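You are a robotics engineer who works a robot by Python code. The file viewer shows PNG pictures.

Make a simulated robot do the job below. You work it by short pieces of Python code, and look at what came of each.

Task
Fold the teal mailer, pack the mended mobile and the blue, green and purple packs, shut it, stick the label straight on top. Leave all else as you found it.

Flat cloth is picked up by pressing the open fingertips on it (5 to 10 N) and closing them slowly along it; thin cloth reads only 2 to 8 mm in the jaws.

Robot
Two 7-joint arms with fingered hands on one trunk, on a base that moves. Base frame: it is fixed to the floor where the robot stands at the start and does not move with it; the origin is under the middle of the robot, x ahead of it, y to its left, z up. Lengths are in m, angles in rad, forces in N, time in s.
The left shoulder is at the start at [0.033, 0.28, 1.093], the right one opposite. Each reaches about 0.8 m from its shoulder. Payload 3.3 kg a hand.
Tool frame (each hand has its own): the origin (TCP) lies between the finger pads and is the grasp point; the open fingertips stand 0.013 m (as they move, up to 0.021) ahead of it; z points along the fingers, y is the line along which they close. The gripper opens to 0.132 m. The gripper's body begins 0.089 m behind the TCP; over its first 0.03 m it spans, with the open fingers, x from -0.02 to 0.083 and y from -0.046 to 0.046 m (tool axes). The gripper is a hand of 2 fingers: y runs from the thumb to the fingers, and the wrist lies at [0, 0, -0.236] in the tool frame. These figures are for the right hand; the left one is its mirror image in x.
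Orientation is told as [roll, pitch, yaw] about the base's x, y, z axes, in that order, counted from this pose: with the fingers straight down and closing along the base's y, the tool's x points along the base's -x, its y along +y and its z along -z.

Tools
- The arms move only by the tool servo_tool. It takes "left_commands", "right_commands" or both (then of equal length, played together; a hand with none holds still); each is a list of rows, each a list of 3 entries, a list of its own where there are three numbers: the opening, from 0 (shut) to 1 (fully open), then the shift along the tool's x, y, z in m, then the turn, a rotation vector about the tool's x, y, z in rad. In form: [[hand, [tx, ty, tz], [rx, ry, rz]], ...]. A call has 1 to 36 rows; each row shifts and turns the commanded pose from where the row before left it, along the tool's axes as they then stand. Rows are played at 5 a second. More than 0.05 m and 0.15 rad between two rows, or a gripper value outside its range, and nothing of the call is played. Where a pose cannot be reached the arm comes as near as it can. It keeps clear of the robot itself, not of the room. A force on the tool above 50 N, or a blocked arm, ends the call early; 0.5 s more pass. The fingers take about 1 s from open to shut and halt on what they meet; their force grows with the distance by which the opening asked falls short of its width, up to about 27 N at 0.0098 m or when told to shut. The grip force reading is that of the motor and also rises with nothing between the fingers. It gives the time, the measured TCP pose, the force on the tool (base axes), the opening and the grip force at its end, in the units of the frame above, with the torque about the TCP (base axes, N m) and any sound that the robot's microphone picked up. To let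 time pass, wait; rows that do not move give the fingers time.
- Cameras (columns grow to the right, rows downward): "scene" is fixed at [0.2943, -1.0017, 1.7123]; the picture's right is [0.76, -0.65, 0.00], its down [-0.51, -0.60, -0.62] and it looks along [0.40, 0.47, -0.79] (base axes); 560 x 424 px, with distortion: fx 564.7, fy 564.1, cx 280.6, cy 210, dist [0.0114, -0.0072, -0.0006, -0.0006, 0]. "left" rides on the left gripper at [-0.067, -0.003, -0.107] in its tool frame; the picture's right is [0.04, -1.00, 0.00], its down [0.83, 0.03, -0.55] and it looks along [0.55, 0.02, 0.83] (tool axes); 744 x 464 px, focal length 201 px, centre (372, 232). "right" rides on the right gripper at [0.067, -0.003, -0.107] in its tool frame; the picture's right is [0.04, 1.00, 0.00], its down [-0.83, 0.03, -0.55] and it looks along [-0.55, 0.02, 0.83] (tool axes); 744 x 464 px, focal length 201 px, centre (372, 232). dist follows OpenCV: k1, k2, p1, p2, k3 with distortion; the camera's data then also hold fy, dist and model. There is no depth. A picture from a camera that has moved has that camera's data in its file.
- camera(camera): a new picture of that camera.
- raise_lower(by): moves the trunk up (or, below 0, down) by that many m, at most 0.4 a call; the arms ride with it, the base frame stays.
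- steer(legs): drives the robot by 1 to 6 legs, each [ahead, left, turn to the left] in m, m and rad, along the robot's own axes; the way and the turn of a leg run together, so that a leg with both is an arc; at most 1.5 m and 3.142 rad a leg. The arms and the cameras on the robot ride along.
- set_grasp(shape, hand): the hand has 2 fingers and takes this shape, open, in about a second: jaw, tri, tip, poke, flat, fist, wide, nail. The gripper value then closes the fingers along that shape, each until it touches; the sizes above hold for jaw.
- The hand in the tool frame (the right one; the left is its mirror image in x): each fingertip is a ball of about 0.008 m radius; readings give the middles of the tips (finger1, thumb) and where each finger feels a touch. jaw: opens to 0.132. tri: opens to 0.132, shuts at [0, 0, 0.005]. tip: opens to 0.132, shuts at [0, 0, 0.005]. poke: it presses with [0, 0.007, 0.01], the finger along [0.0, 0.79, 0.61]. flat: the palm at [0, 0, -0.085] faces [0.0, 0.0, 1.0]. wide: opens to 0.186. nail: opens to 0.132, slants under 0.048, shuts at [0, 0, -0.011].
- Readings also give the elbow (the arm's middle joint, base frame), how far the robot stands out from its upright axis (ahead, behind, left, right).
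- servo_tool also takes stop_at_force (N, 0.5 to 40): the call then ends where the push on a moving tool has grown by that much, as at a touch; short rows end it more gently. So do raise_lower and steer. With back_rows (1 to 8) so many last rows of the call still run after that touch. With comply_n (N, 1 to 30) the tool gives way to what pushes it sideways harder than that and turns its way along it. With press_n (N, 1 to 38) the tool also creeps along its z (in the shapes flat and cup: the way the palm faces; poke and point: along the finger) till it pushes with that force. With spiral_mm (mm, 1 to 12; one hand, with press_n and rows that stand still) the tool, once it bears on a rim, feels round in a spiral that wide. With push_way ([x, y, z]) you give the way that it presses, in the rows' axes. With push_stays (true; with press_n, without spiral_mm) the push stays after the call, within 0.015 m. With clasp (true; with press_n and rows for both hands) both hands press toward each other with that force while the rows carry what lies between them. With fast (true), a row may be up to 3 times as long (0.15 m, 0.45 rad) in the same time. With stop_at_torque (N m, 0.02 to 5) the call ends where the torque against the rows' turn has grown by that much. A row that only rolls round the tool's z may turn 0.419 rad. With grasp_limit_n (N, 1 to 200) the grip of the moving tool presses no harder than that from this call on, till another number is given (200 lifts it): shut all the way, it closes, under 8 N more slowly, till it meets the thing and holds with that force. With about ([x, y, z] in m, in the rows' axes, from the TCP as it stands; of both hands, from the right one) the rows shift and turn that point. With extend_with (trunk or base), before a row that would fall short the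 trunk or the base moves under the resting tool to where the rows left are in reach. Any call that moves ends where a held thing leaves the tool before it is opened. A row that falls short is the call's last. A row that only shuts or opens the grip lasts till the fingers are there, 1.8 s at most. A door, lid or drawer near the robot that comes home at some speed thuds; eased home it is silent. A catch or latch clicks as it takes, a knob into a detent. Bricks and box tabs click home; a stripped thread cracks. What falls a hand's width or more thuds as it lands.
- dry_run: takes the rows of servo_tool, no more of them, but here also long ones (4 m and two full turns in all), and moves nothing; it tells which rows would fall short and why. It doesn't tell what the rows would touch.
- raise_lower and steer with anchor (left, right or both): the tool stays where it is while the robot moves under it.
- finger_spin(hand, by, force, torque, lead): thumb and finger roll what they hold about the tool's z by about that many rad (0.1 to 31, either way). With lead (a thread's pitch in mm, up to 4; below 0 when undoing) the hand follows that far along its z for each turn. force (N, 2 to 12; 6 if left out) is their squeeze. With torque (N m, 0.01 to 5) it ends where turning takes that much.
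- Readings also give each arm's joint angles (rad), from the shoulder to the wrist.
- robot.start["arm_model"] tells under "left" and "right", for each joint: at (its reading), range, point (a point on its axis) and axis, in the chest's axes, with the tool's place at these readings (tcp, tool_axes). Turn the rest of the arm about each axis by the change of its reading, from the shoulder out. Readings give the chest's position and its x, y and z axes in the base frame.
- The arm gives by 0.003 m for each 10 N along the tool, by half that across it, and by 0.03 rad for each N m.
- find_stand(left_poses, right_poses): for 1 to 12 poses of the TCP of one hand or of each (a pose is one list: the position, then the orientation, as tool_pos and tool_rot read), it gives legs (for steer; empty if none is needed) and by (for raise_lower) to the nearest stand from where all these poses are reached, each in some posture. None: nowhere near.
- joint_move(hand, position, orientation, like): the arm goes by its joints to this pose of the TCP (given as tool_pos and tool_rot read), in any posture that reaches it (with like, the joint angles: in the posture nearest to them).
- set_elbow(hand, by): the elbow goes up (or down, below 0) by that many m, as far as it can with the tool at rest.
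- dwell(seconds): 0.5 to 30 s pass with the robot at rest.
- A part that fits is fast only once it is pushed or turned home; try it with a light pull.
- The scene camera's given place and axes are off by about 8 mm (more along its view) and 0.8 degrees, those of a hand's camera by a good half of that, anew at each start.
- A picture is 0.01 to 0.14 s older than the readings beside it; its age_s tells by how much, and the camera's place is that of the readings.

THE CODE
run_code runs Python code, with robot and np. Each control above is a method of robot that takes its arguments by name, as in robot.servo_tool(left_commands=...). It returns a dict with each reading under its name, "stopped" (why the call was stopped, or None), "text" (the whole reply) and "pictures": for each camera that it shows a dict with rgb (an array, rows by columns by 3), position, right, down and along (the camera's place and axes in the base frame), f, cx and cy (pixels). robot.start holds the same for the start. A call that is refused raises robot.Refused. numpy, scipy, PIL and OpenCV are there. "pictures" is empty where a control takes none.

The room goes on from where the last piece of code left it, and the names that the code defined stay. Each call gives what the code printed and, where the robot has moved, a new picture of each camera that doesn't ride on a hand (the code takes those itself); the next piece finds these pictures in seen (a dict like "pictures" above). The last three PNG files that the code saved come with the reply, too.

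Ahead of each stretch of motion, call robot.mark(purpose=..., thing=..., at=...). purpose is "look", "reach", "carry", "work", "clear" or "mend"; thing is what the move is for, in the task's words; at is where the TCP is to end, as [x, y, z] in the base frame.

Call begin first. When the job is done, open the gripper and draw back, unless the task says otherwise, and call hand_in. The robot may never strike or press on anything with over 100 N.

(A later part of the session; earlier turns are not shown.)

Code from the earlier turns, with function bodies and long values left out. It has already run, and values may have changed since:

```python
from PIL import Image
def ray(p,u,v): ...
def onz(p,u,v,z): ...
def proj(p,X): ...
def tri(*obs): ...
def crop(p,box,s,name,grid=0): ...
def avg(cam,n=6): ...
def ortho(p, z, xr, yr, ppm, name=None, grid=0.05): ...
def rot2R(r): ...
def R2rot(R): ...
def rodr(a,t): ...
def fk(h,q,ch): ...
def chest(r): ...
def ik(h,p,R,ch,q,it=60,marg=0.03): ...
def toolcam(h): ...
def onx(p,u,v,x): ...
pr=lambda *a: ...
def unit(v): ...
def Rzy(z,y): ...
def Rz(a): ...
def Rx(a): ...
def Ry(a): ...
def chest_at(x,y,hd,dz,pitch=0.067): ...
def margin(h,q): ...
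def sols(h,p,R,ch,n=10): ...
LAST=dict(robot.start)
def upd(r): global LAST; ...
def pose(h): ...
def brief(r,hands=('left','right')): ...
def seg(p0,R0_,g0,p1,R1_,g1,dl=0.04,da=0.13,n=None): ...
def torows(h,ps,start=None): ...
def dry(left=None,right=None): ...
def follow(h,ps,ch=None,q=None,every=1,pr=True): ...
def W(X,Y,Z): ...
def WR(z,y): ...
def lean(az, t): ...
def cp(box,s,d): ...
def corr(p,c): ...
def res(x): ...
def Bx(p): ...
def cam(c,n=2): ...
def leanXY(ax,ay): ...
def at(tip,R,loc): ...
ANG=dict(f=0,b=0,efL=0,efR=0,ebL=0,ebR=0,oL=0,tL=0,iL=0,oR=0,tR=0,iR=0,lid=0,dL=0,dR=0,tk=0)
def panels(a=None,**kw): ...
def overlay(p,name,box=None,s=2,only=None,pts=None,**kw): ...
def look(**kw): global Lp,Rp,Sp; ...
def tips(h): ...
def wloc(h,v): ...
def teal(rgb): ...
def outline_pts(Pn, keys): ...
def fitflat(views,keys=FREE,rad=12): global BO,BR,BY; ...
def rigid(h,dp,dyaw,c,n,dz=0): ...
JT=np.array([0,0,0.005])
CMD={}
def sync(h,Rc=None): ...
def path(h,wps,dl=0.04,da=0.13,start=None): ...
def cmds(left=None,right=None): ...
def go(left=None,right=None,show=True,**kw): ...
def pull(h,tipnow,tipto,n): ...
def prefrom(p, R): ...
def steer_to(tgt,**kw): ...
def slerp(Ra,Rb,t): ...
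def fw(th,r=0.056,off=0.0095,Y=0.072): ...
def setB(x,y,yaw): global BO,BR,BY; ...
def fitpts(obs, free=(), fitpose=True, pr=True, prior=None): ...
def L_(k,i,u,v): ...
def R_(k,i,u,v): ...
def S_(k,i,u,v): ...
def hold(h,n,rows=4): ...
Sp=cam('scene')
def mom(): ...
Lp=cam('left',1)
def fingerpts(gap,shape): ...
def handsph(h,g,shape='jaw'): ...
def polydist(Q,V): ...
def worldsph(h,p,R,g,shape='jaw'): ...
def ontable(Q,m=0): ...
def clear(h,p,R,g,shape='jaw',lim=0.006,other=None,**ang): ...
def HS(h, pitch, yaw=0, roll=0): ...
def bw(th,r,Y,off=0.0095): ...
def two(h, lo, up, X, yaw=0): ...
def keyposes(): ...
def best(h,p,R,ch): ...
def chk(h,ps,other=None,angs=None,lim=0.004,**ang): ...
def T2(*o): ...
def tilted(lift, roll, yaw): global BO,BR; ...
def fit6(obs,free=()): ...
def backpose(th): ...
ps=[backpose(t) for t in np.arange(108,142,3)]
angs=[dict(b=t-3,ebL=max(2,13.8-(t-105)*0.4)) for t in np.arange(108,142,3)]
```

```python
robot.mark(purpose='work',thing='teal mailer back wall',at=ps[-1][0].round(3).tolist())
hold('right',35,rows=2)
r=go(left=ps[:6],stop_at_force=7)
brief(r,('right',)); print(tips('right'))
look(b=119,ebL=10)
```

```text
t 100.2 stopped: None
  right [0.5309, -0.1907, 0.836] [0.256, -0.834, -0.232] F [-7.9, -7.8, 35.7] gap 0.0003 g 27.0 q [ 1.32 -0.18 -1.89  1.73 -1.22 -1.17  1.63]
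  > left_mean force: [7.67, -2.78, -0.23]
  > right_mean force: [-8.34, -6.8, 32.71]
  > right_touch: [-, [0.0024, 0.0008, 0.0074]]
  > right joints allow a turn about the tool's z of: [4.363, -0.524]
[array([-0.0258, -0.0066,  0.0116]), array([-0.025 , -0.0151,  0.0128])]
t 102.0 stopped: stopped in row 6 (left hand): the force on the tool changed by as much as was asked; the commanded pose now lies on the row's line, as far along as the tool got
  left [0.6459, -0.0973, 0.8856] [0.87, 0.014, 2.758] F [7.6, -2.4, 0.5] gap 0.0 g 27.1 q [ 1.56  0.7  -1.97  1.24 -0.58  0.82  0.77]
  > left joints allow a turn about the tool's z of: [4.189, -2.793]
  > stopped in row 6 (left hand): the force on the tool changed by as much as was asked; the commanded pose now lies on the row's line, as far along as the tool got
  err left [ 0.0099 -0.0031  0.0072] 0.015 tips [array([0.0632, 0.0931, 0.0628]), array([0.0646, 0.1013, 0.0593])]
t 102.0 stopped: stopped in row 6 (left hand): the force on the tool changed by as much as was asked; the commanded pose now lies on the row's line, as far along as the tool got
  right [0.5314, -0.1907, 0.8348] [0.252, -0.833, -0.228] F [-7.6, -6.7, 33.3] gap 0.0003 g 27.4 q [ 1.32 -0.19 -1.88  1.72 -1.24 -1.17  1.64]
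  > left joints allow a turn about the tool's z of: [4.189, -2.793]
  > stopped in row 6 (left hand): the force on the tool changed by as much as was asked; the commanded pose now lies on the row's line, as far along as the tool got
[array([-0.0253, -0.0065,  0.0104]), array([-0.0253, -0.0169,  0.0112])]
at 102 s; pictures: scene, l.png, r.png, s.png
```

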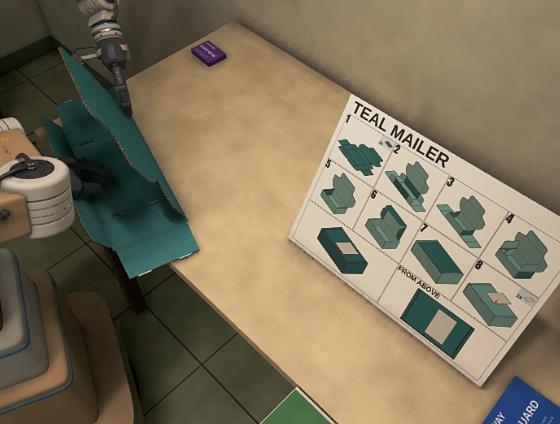

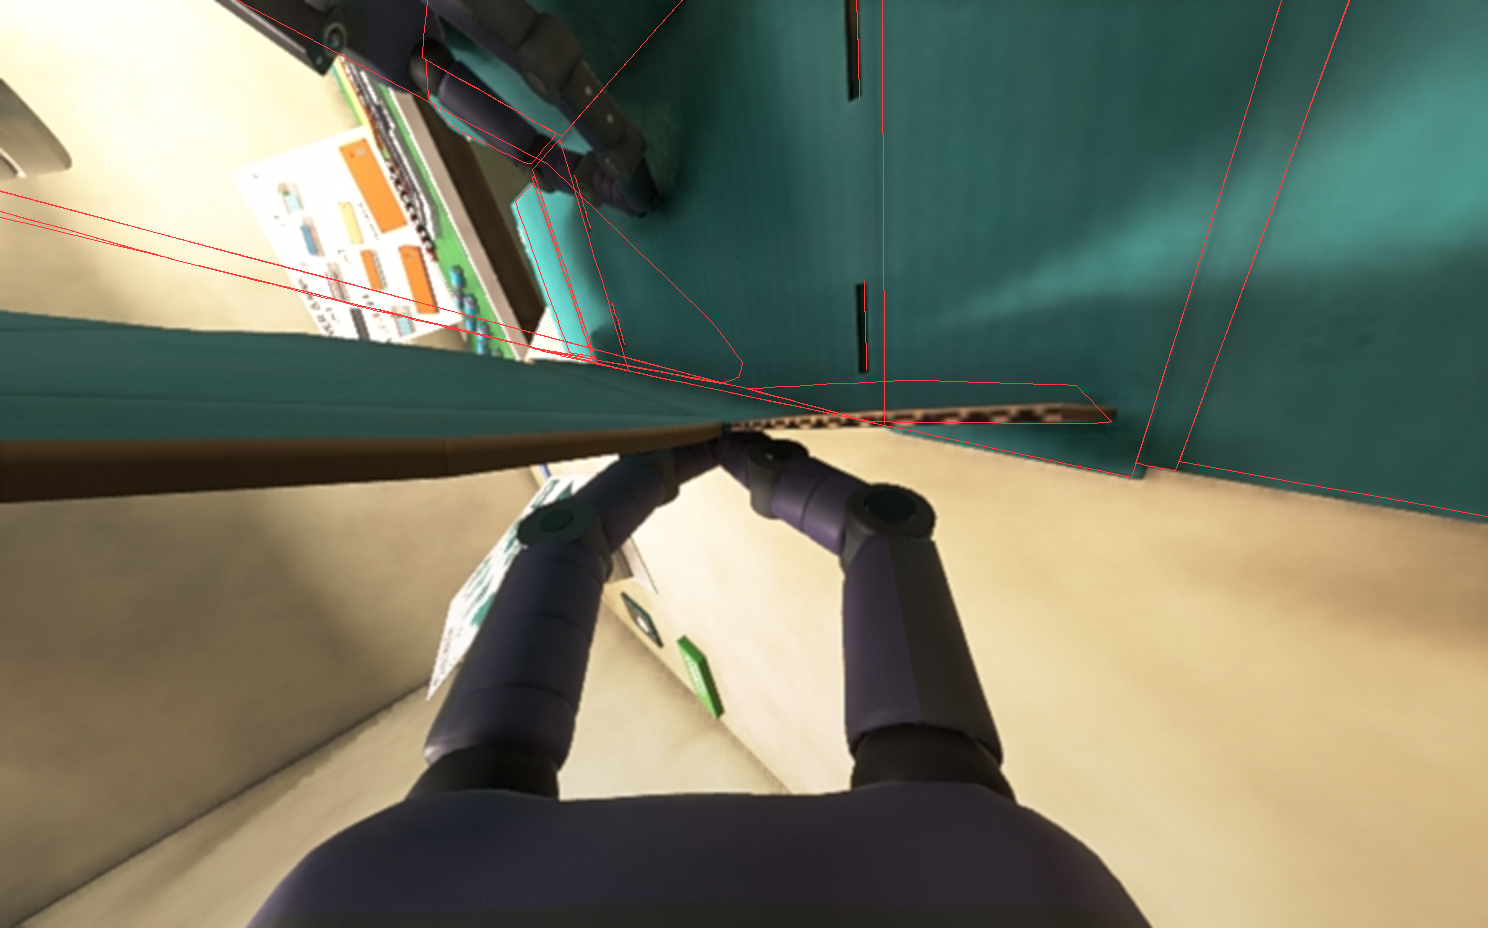

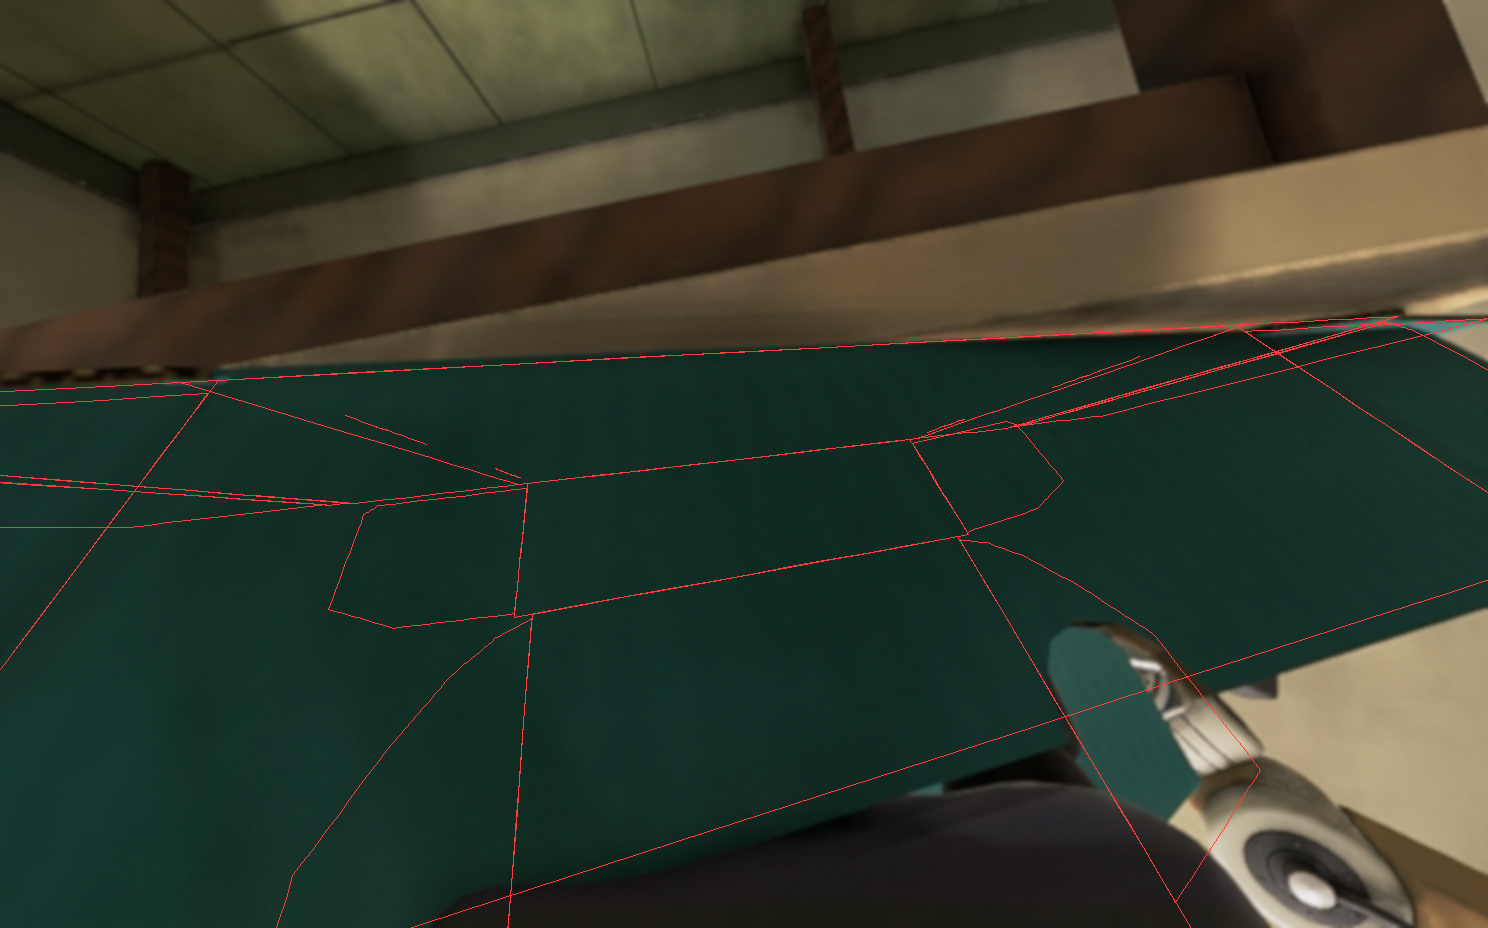

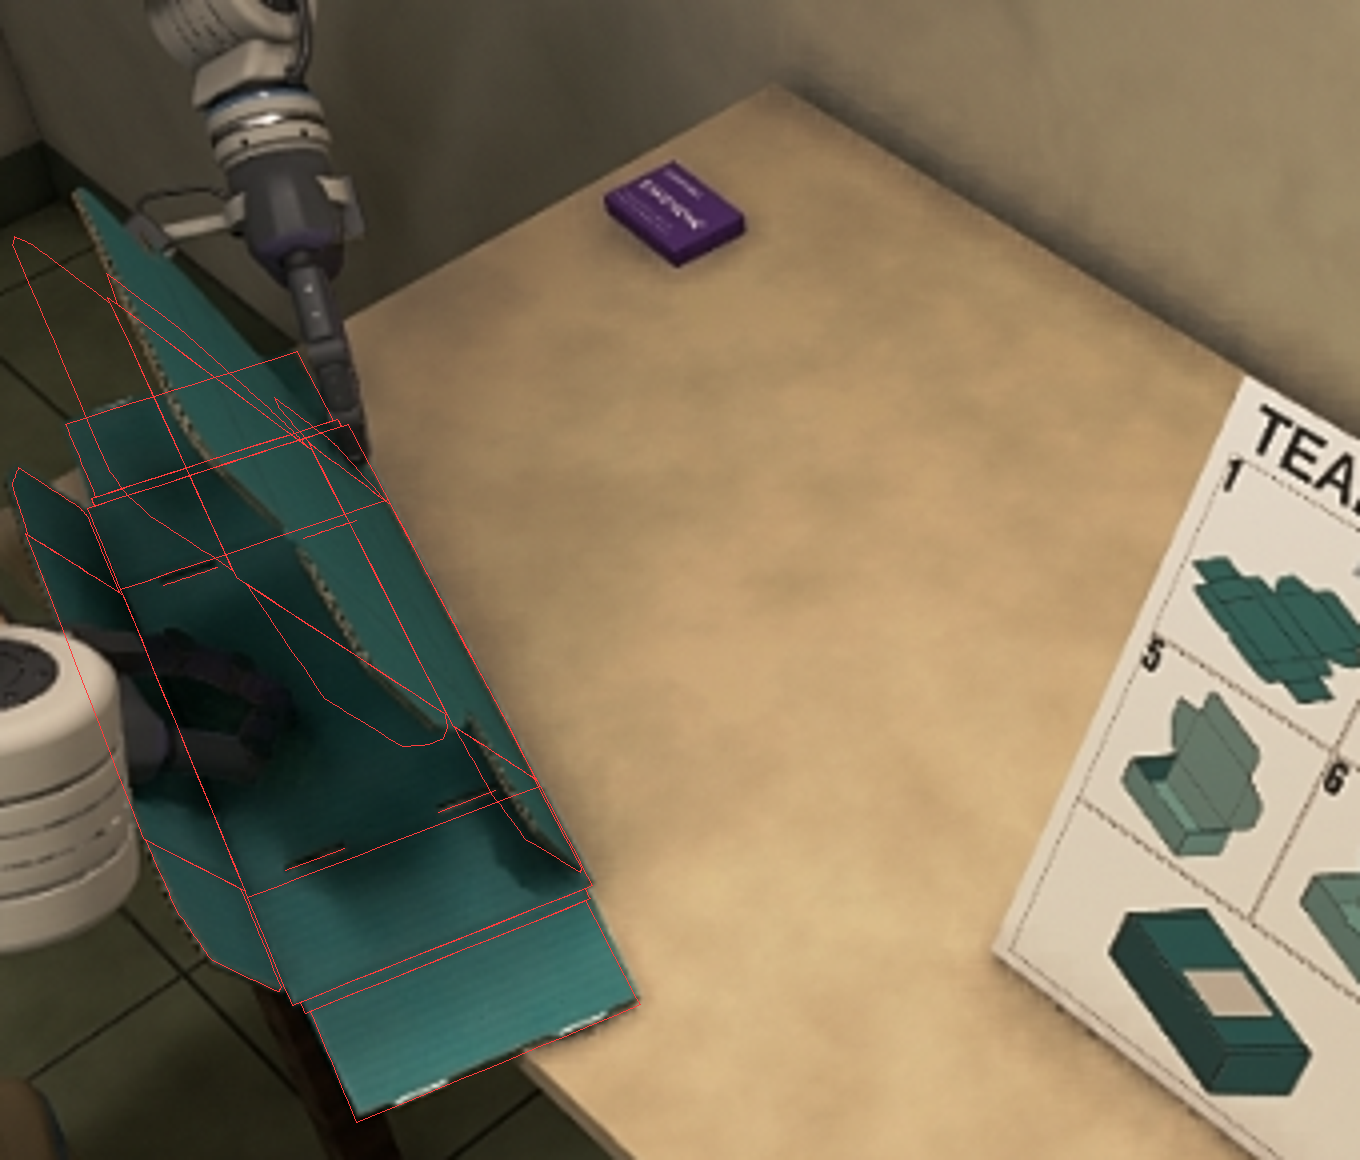

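```python
fitpts([S_('tk',3,335,622),S_('tk',4,76,196),S_('iR',2,637,999),S_('iR',3,357,1117),L_('sL1',0,862,285),L_('sL1',1,863,372)],free=('b',),fitpose=False)
ANG['ebL']=12
overlay(Lp,'l.png',box=(330,160,630,280),s=5,only=['base','b','ebL','oL','sL1','sL-1'])
Image.fromarray(Lp['rgb']).crop((330,160,630,280)).resize((1500,600),Image.BICUBIC).save('l2.png')
overlay(Sp,'s.png',box=(40,30,220,290),s=5)
```

```text
pose [ 0.5607 -0.1816 -0.2193] {'b': 111.4} res [-39.1 -52.    0.1  -0.4   0.8   1.5  -0.    1.5   1.1  -1.8   1.8  -1.5]
at 102 s; pictures: l.png, l2.png, s.png
```

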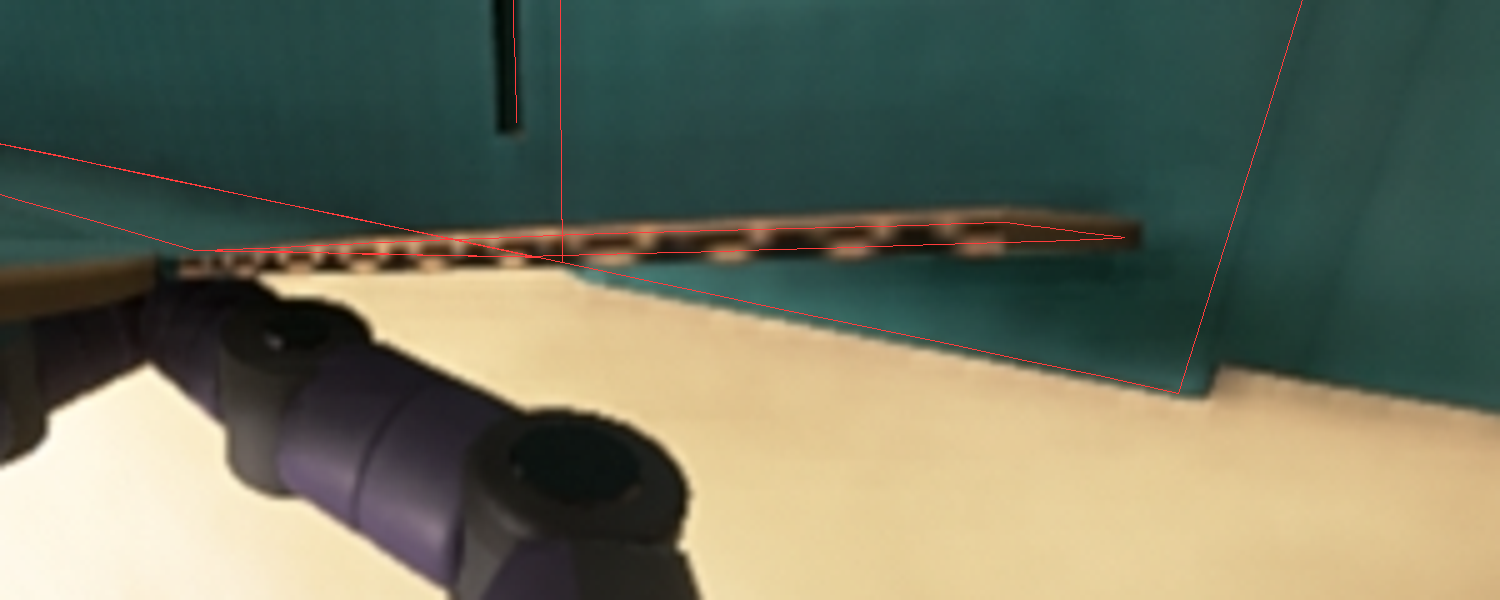

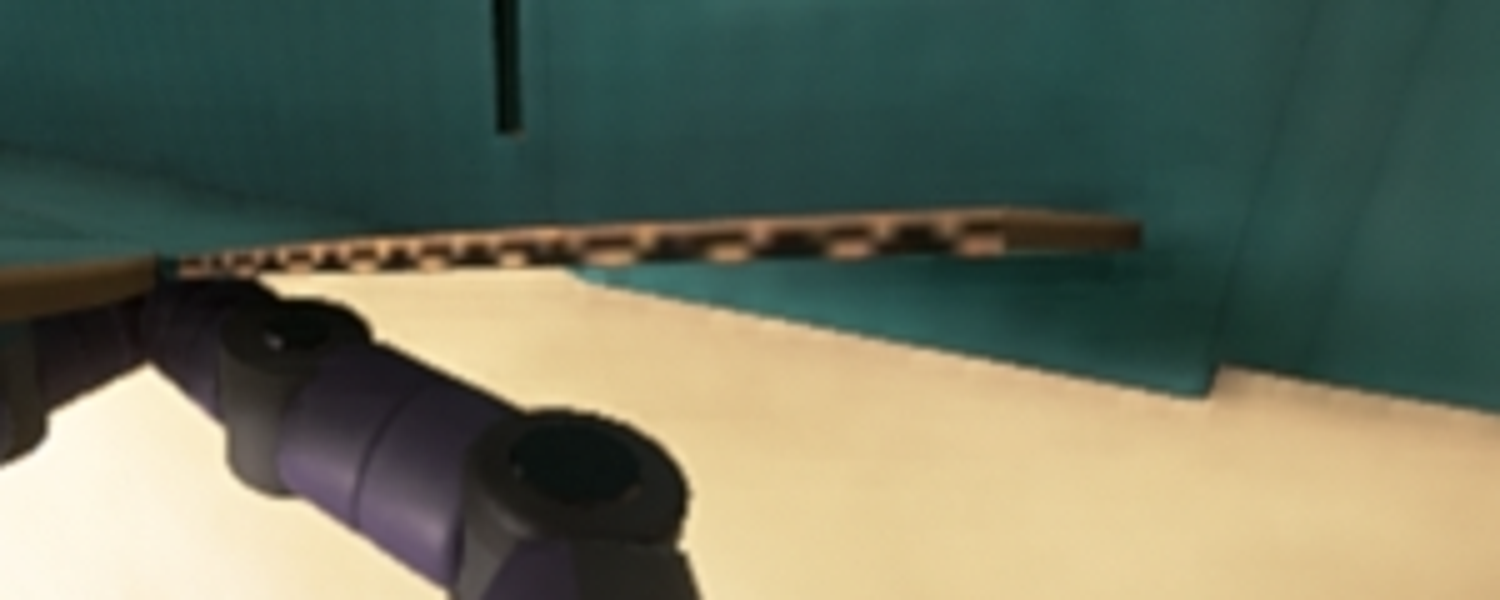

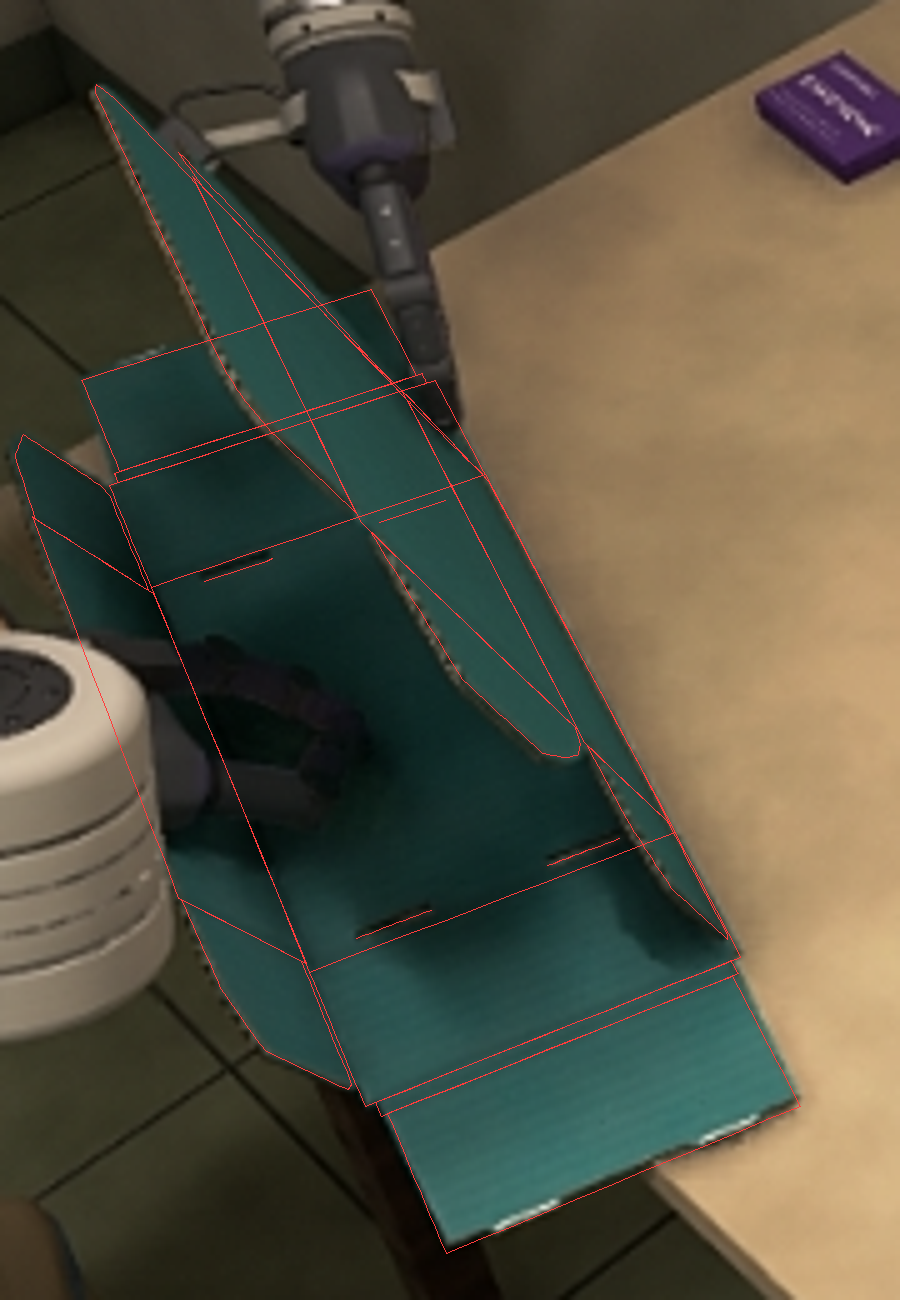

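```python
print(Bx(CMD['left'][0]),Bx(pose('left')[0]))
def backpose2(th):
    I=lambda v: float(np.interp(th,[111,125,143],v))
    R=backpose(th)[1]
    return at(bw(th,I([0.0595,0.055,0.052]),0.0975,I([0.0105,0.0095,0.010])),R,JT),R,0
ps=[backpose2(t) for t in np.arange(115,132,2.5)]
print([Bx(p[0]).round(4) for p in ps])
r=go(left=ps+[ps[-1]],stop_at_force=12)
brief(r,('right',)); print(tips('right'))
look(b=127,ebL=6)
```

```text
[0.064  0.1018 0.0589] [0.0648 0.1008 0.0635]
[array([0.0602, 0.1013, 0.0603]), array([0.058 , 0.1013, 0.0588]), array([0.0558, 0.1013, 0.0572]), array([0.0538, 0.1013, 0.0555]), array([0.0519, 0.1012, 0.0538]), array([0.05  , 0.1012, 0.0524]), array([0.0482, 0.1012, 0.051 ])]
t 103.8 stopped: None
  left [0.6282, -0.0931, 0.8764] [0.86, -0.011, 2.75] F [2.7, -2.0, 1.7] gap 0.0 g 26.9 q [ 1.55  0.72 -1.96  1.3  -0.6   0.78  0.78]
  > right_touch: [-, [0.0024, 0.0007, 0.0073]]
  > left joints allow a turn about the tool's z of: [4.189, -2.793]
  err left [-0.0015  0.0002  0.0033] 0.014 tips [array([0.0455, 0.0929, 0.0543]), array([0.0463, 0.1016, 0.0501])]
t 103.8 stopped: None
  right [0.5306, -0.1896, 0.8346] [0.251, -0.831, -0.226] F [-8.2, -5.0, 35.1] gap 0.0003 g 27.5 q [ 1.32 -0.18 -1.89  1.72 -1.22 -1.17  1.63]
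  > right_touch: [-, [0.0024, 0.0007, 0.0073]]
  > left joints allow a turn about the tool's z of: [4.189, -2.793]
[array([-0.0263, -0.0056,  0.0102]), array([-0.0264, -0.0154,  0.0117])]
at 104 s; pictures: scene, l.png, r.png, s.png
```

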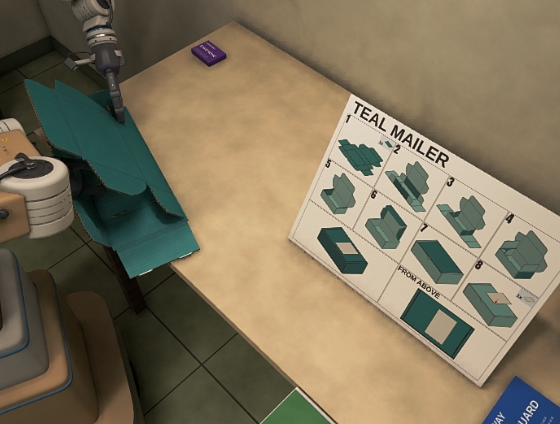

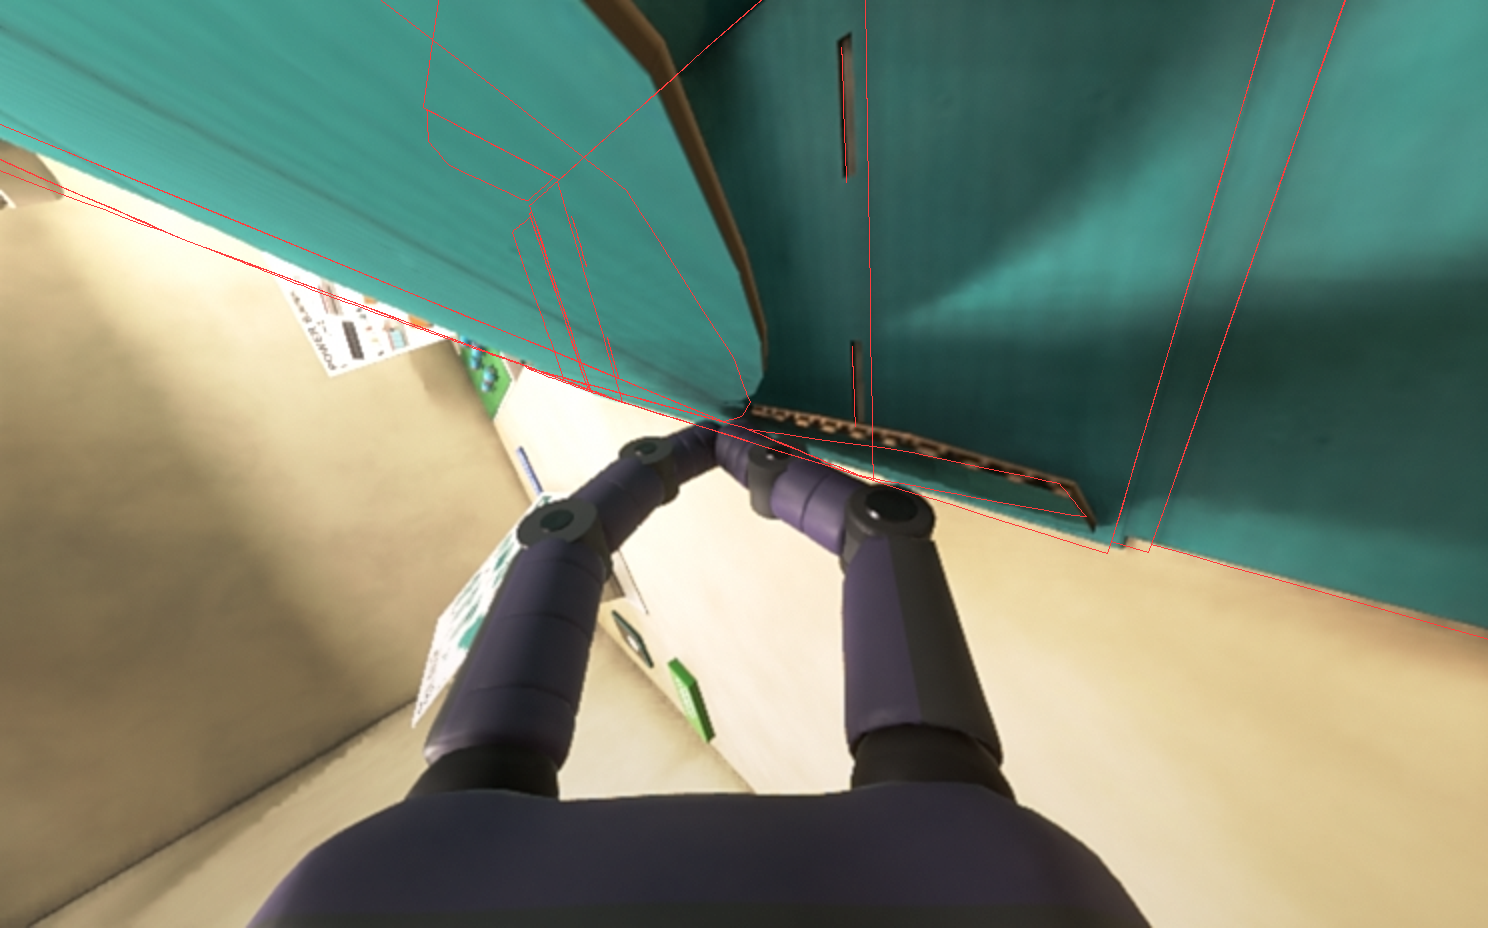

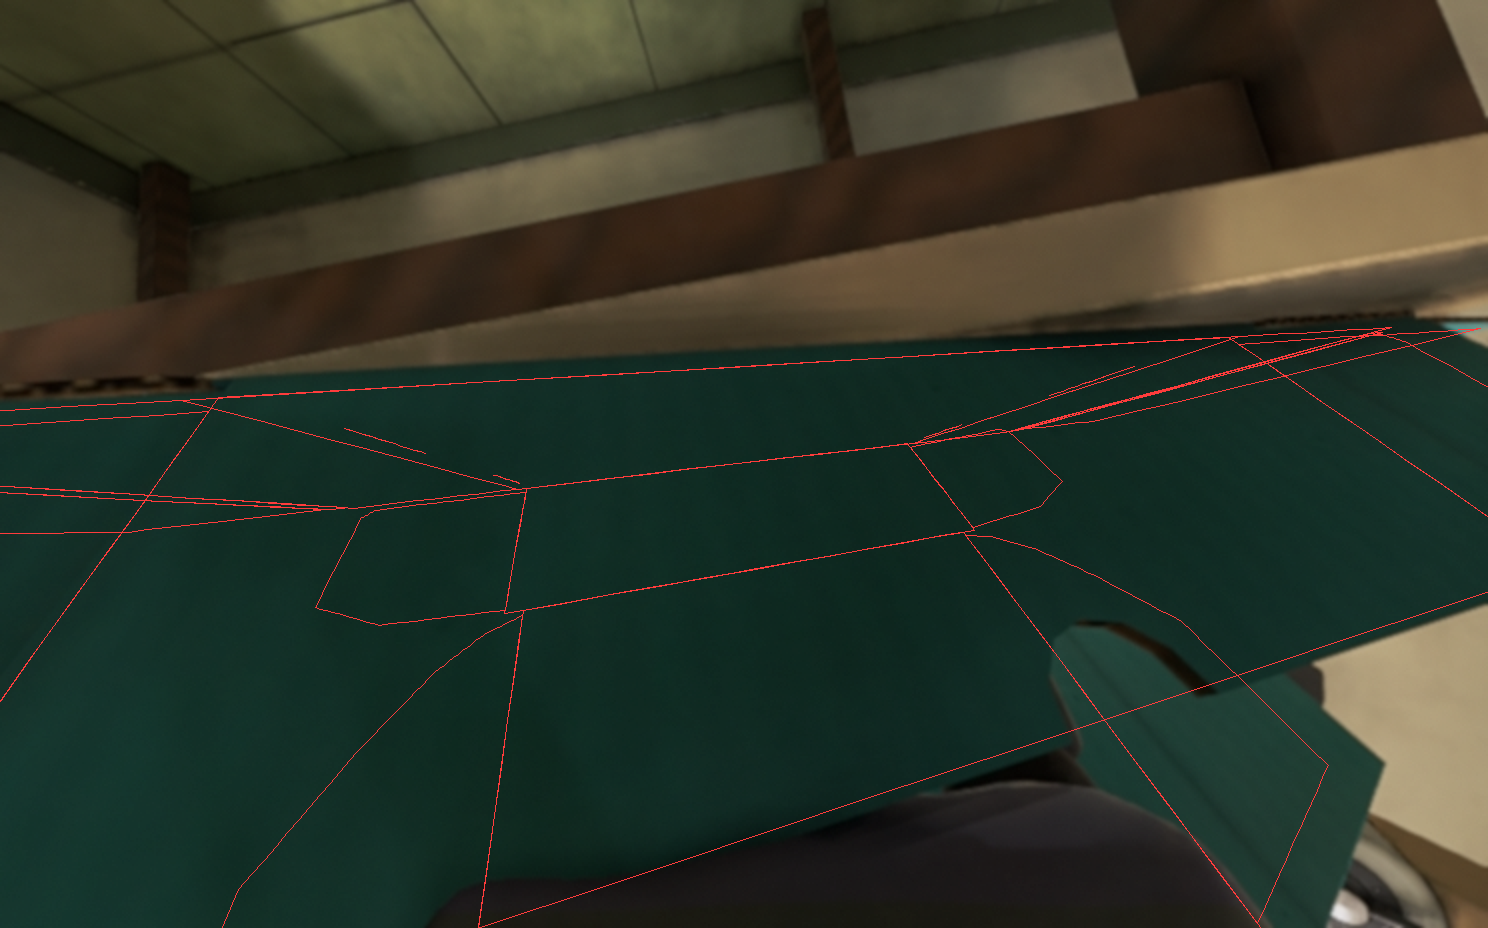

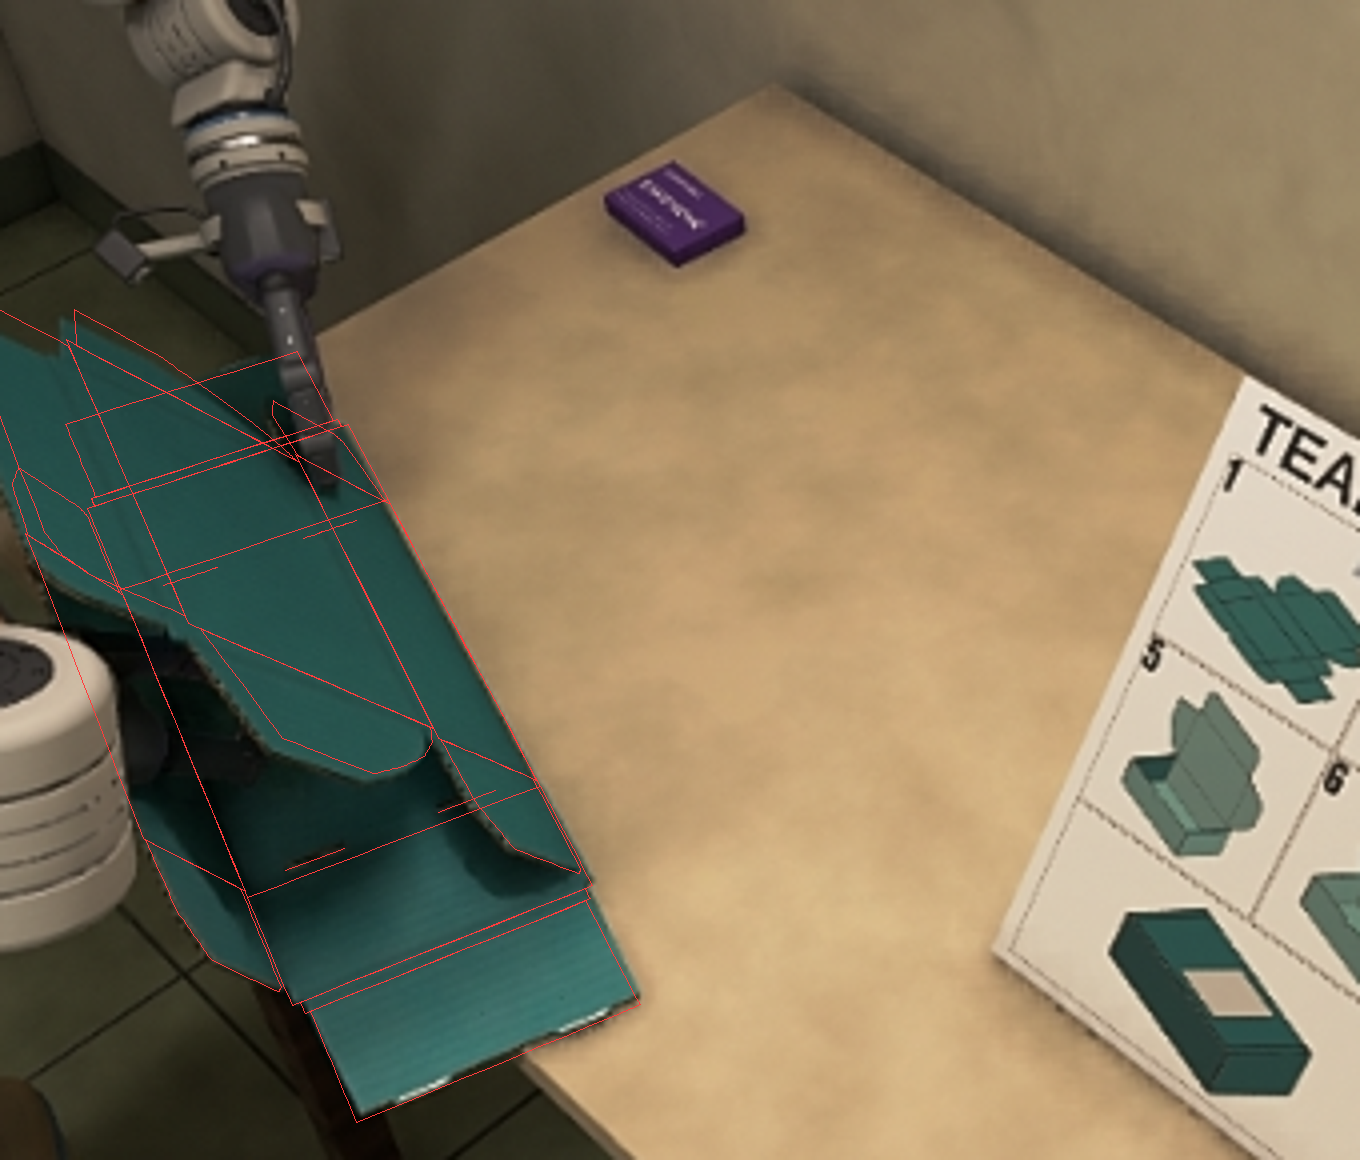

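```python
for b_ in (138,141,144): print(b_, clear('right',*pose('right'),0,lim=0.02,b=b_))
ps=[backpose2(t) for t in (133,136,139,141.5,143.5)]
r=go(left=ps+[ps[-1]],stop_at_force=5)
brief(r,('right',))
look(b=141,ebL=2)
```

```text
138 base:Ttip-1 f:palm-4 tk:wrist18 table:Ttip2
141 base:Ttip-1 f:palm-4 lid:wrist15 tk:wrist4 table:Ttip2
144 base:Ttip-1 f:palm-4 lid:wrist5 tk:wrist-10 table:Ttip2
t 105.4 stopped: stopped in row 6 (left hand): the force on the tool changed by as much as was asked; the commanded pose now lies on the row's line, as far along as the tool got
  left [0.6226, -0.0939, 0.8726] [0.844, -0.005, 2.741] F [3.4, -1.4, 1.4] gap 0.0 g 26.6 q [ 1.55  0.72 -1.97  1.33 -0.6   0.76  0.77]
  > left joints allow a turn about the tool's z of: [4.189, -2.793]
  > stopped in row 6 (left hand): the force on the tool changed by as much as was asked; the commanded pose now lies on the row's line, as far along as the tool got
  err left [ 0.0011 -0.0024  0.0082] 0.01 tips [array([0.0402, 0.0909, 0.0503]), array([0.0422, 0.0987, 0.0461])]
t 105.4 stopped: stopped in row 6 (left hand): the force on the tool changed by as much as was asked; the commanded pose now lies on the row's line, as far along as the tool got
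  right [0.5307, -0.1895, 0.8346] [0.251, -0.831, -0.226] F [-7.6, -4.1, 35.4] gap 0.0003 g 26.7 q [ 1.32 -0.18 -1.89  1.72 -1.22 -1.17  1.63]
  > left joints allow a turn about the tool's z of: [4.189, -2.793]
  > stopped in row 6 (left hand): the force on the tool changed by as much as was asked; the commanded pose now lies on the row's line, as far along as the tool got
at 105 s; pictures: scene, l.png, r.png, s.png
```

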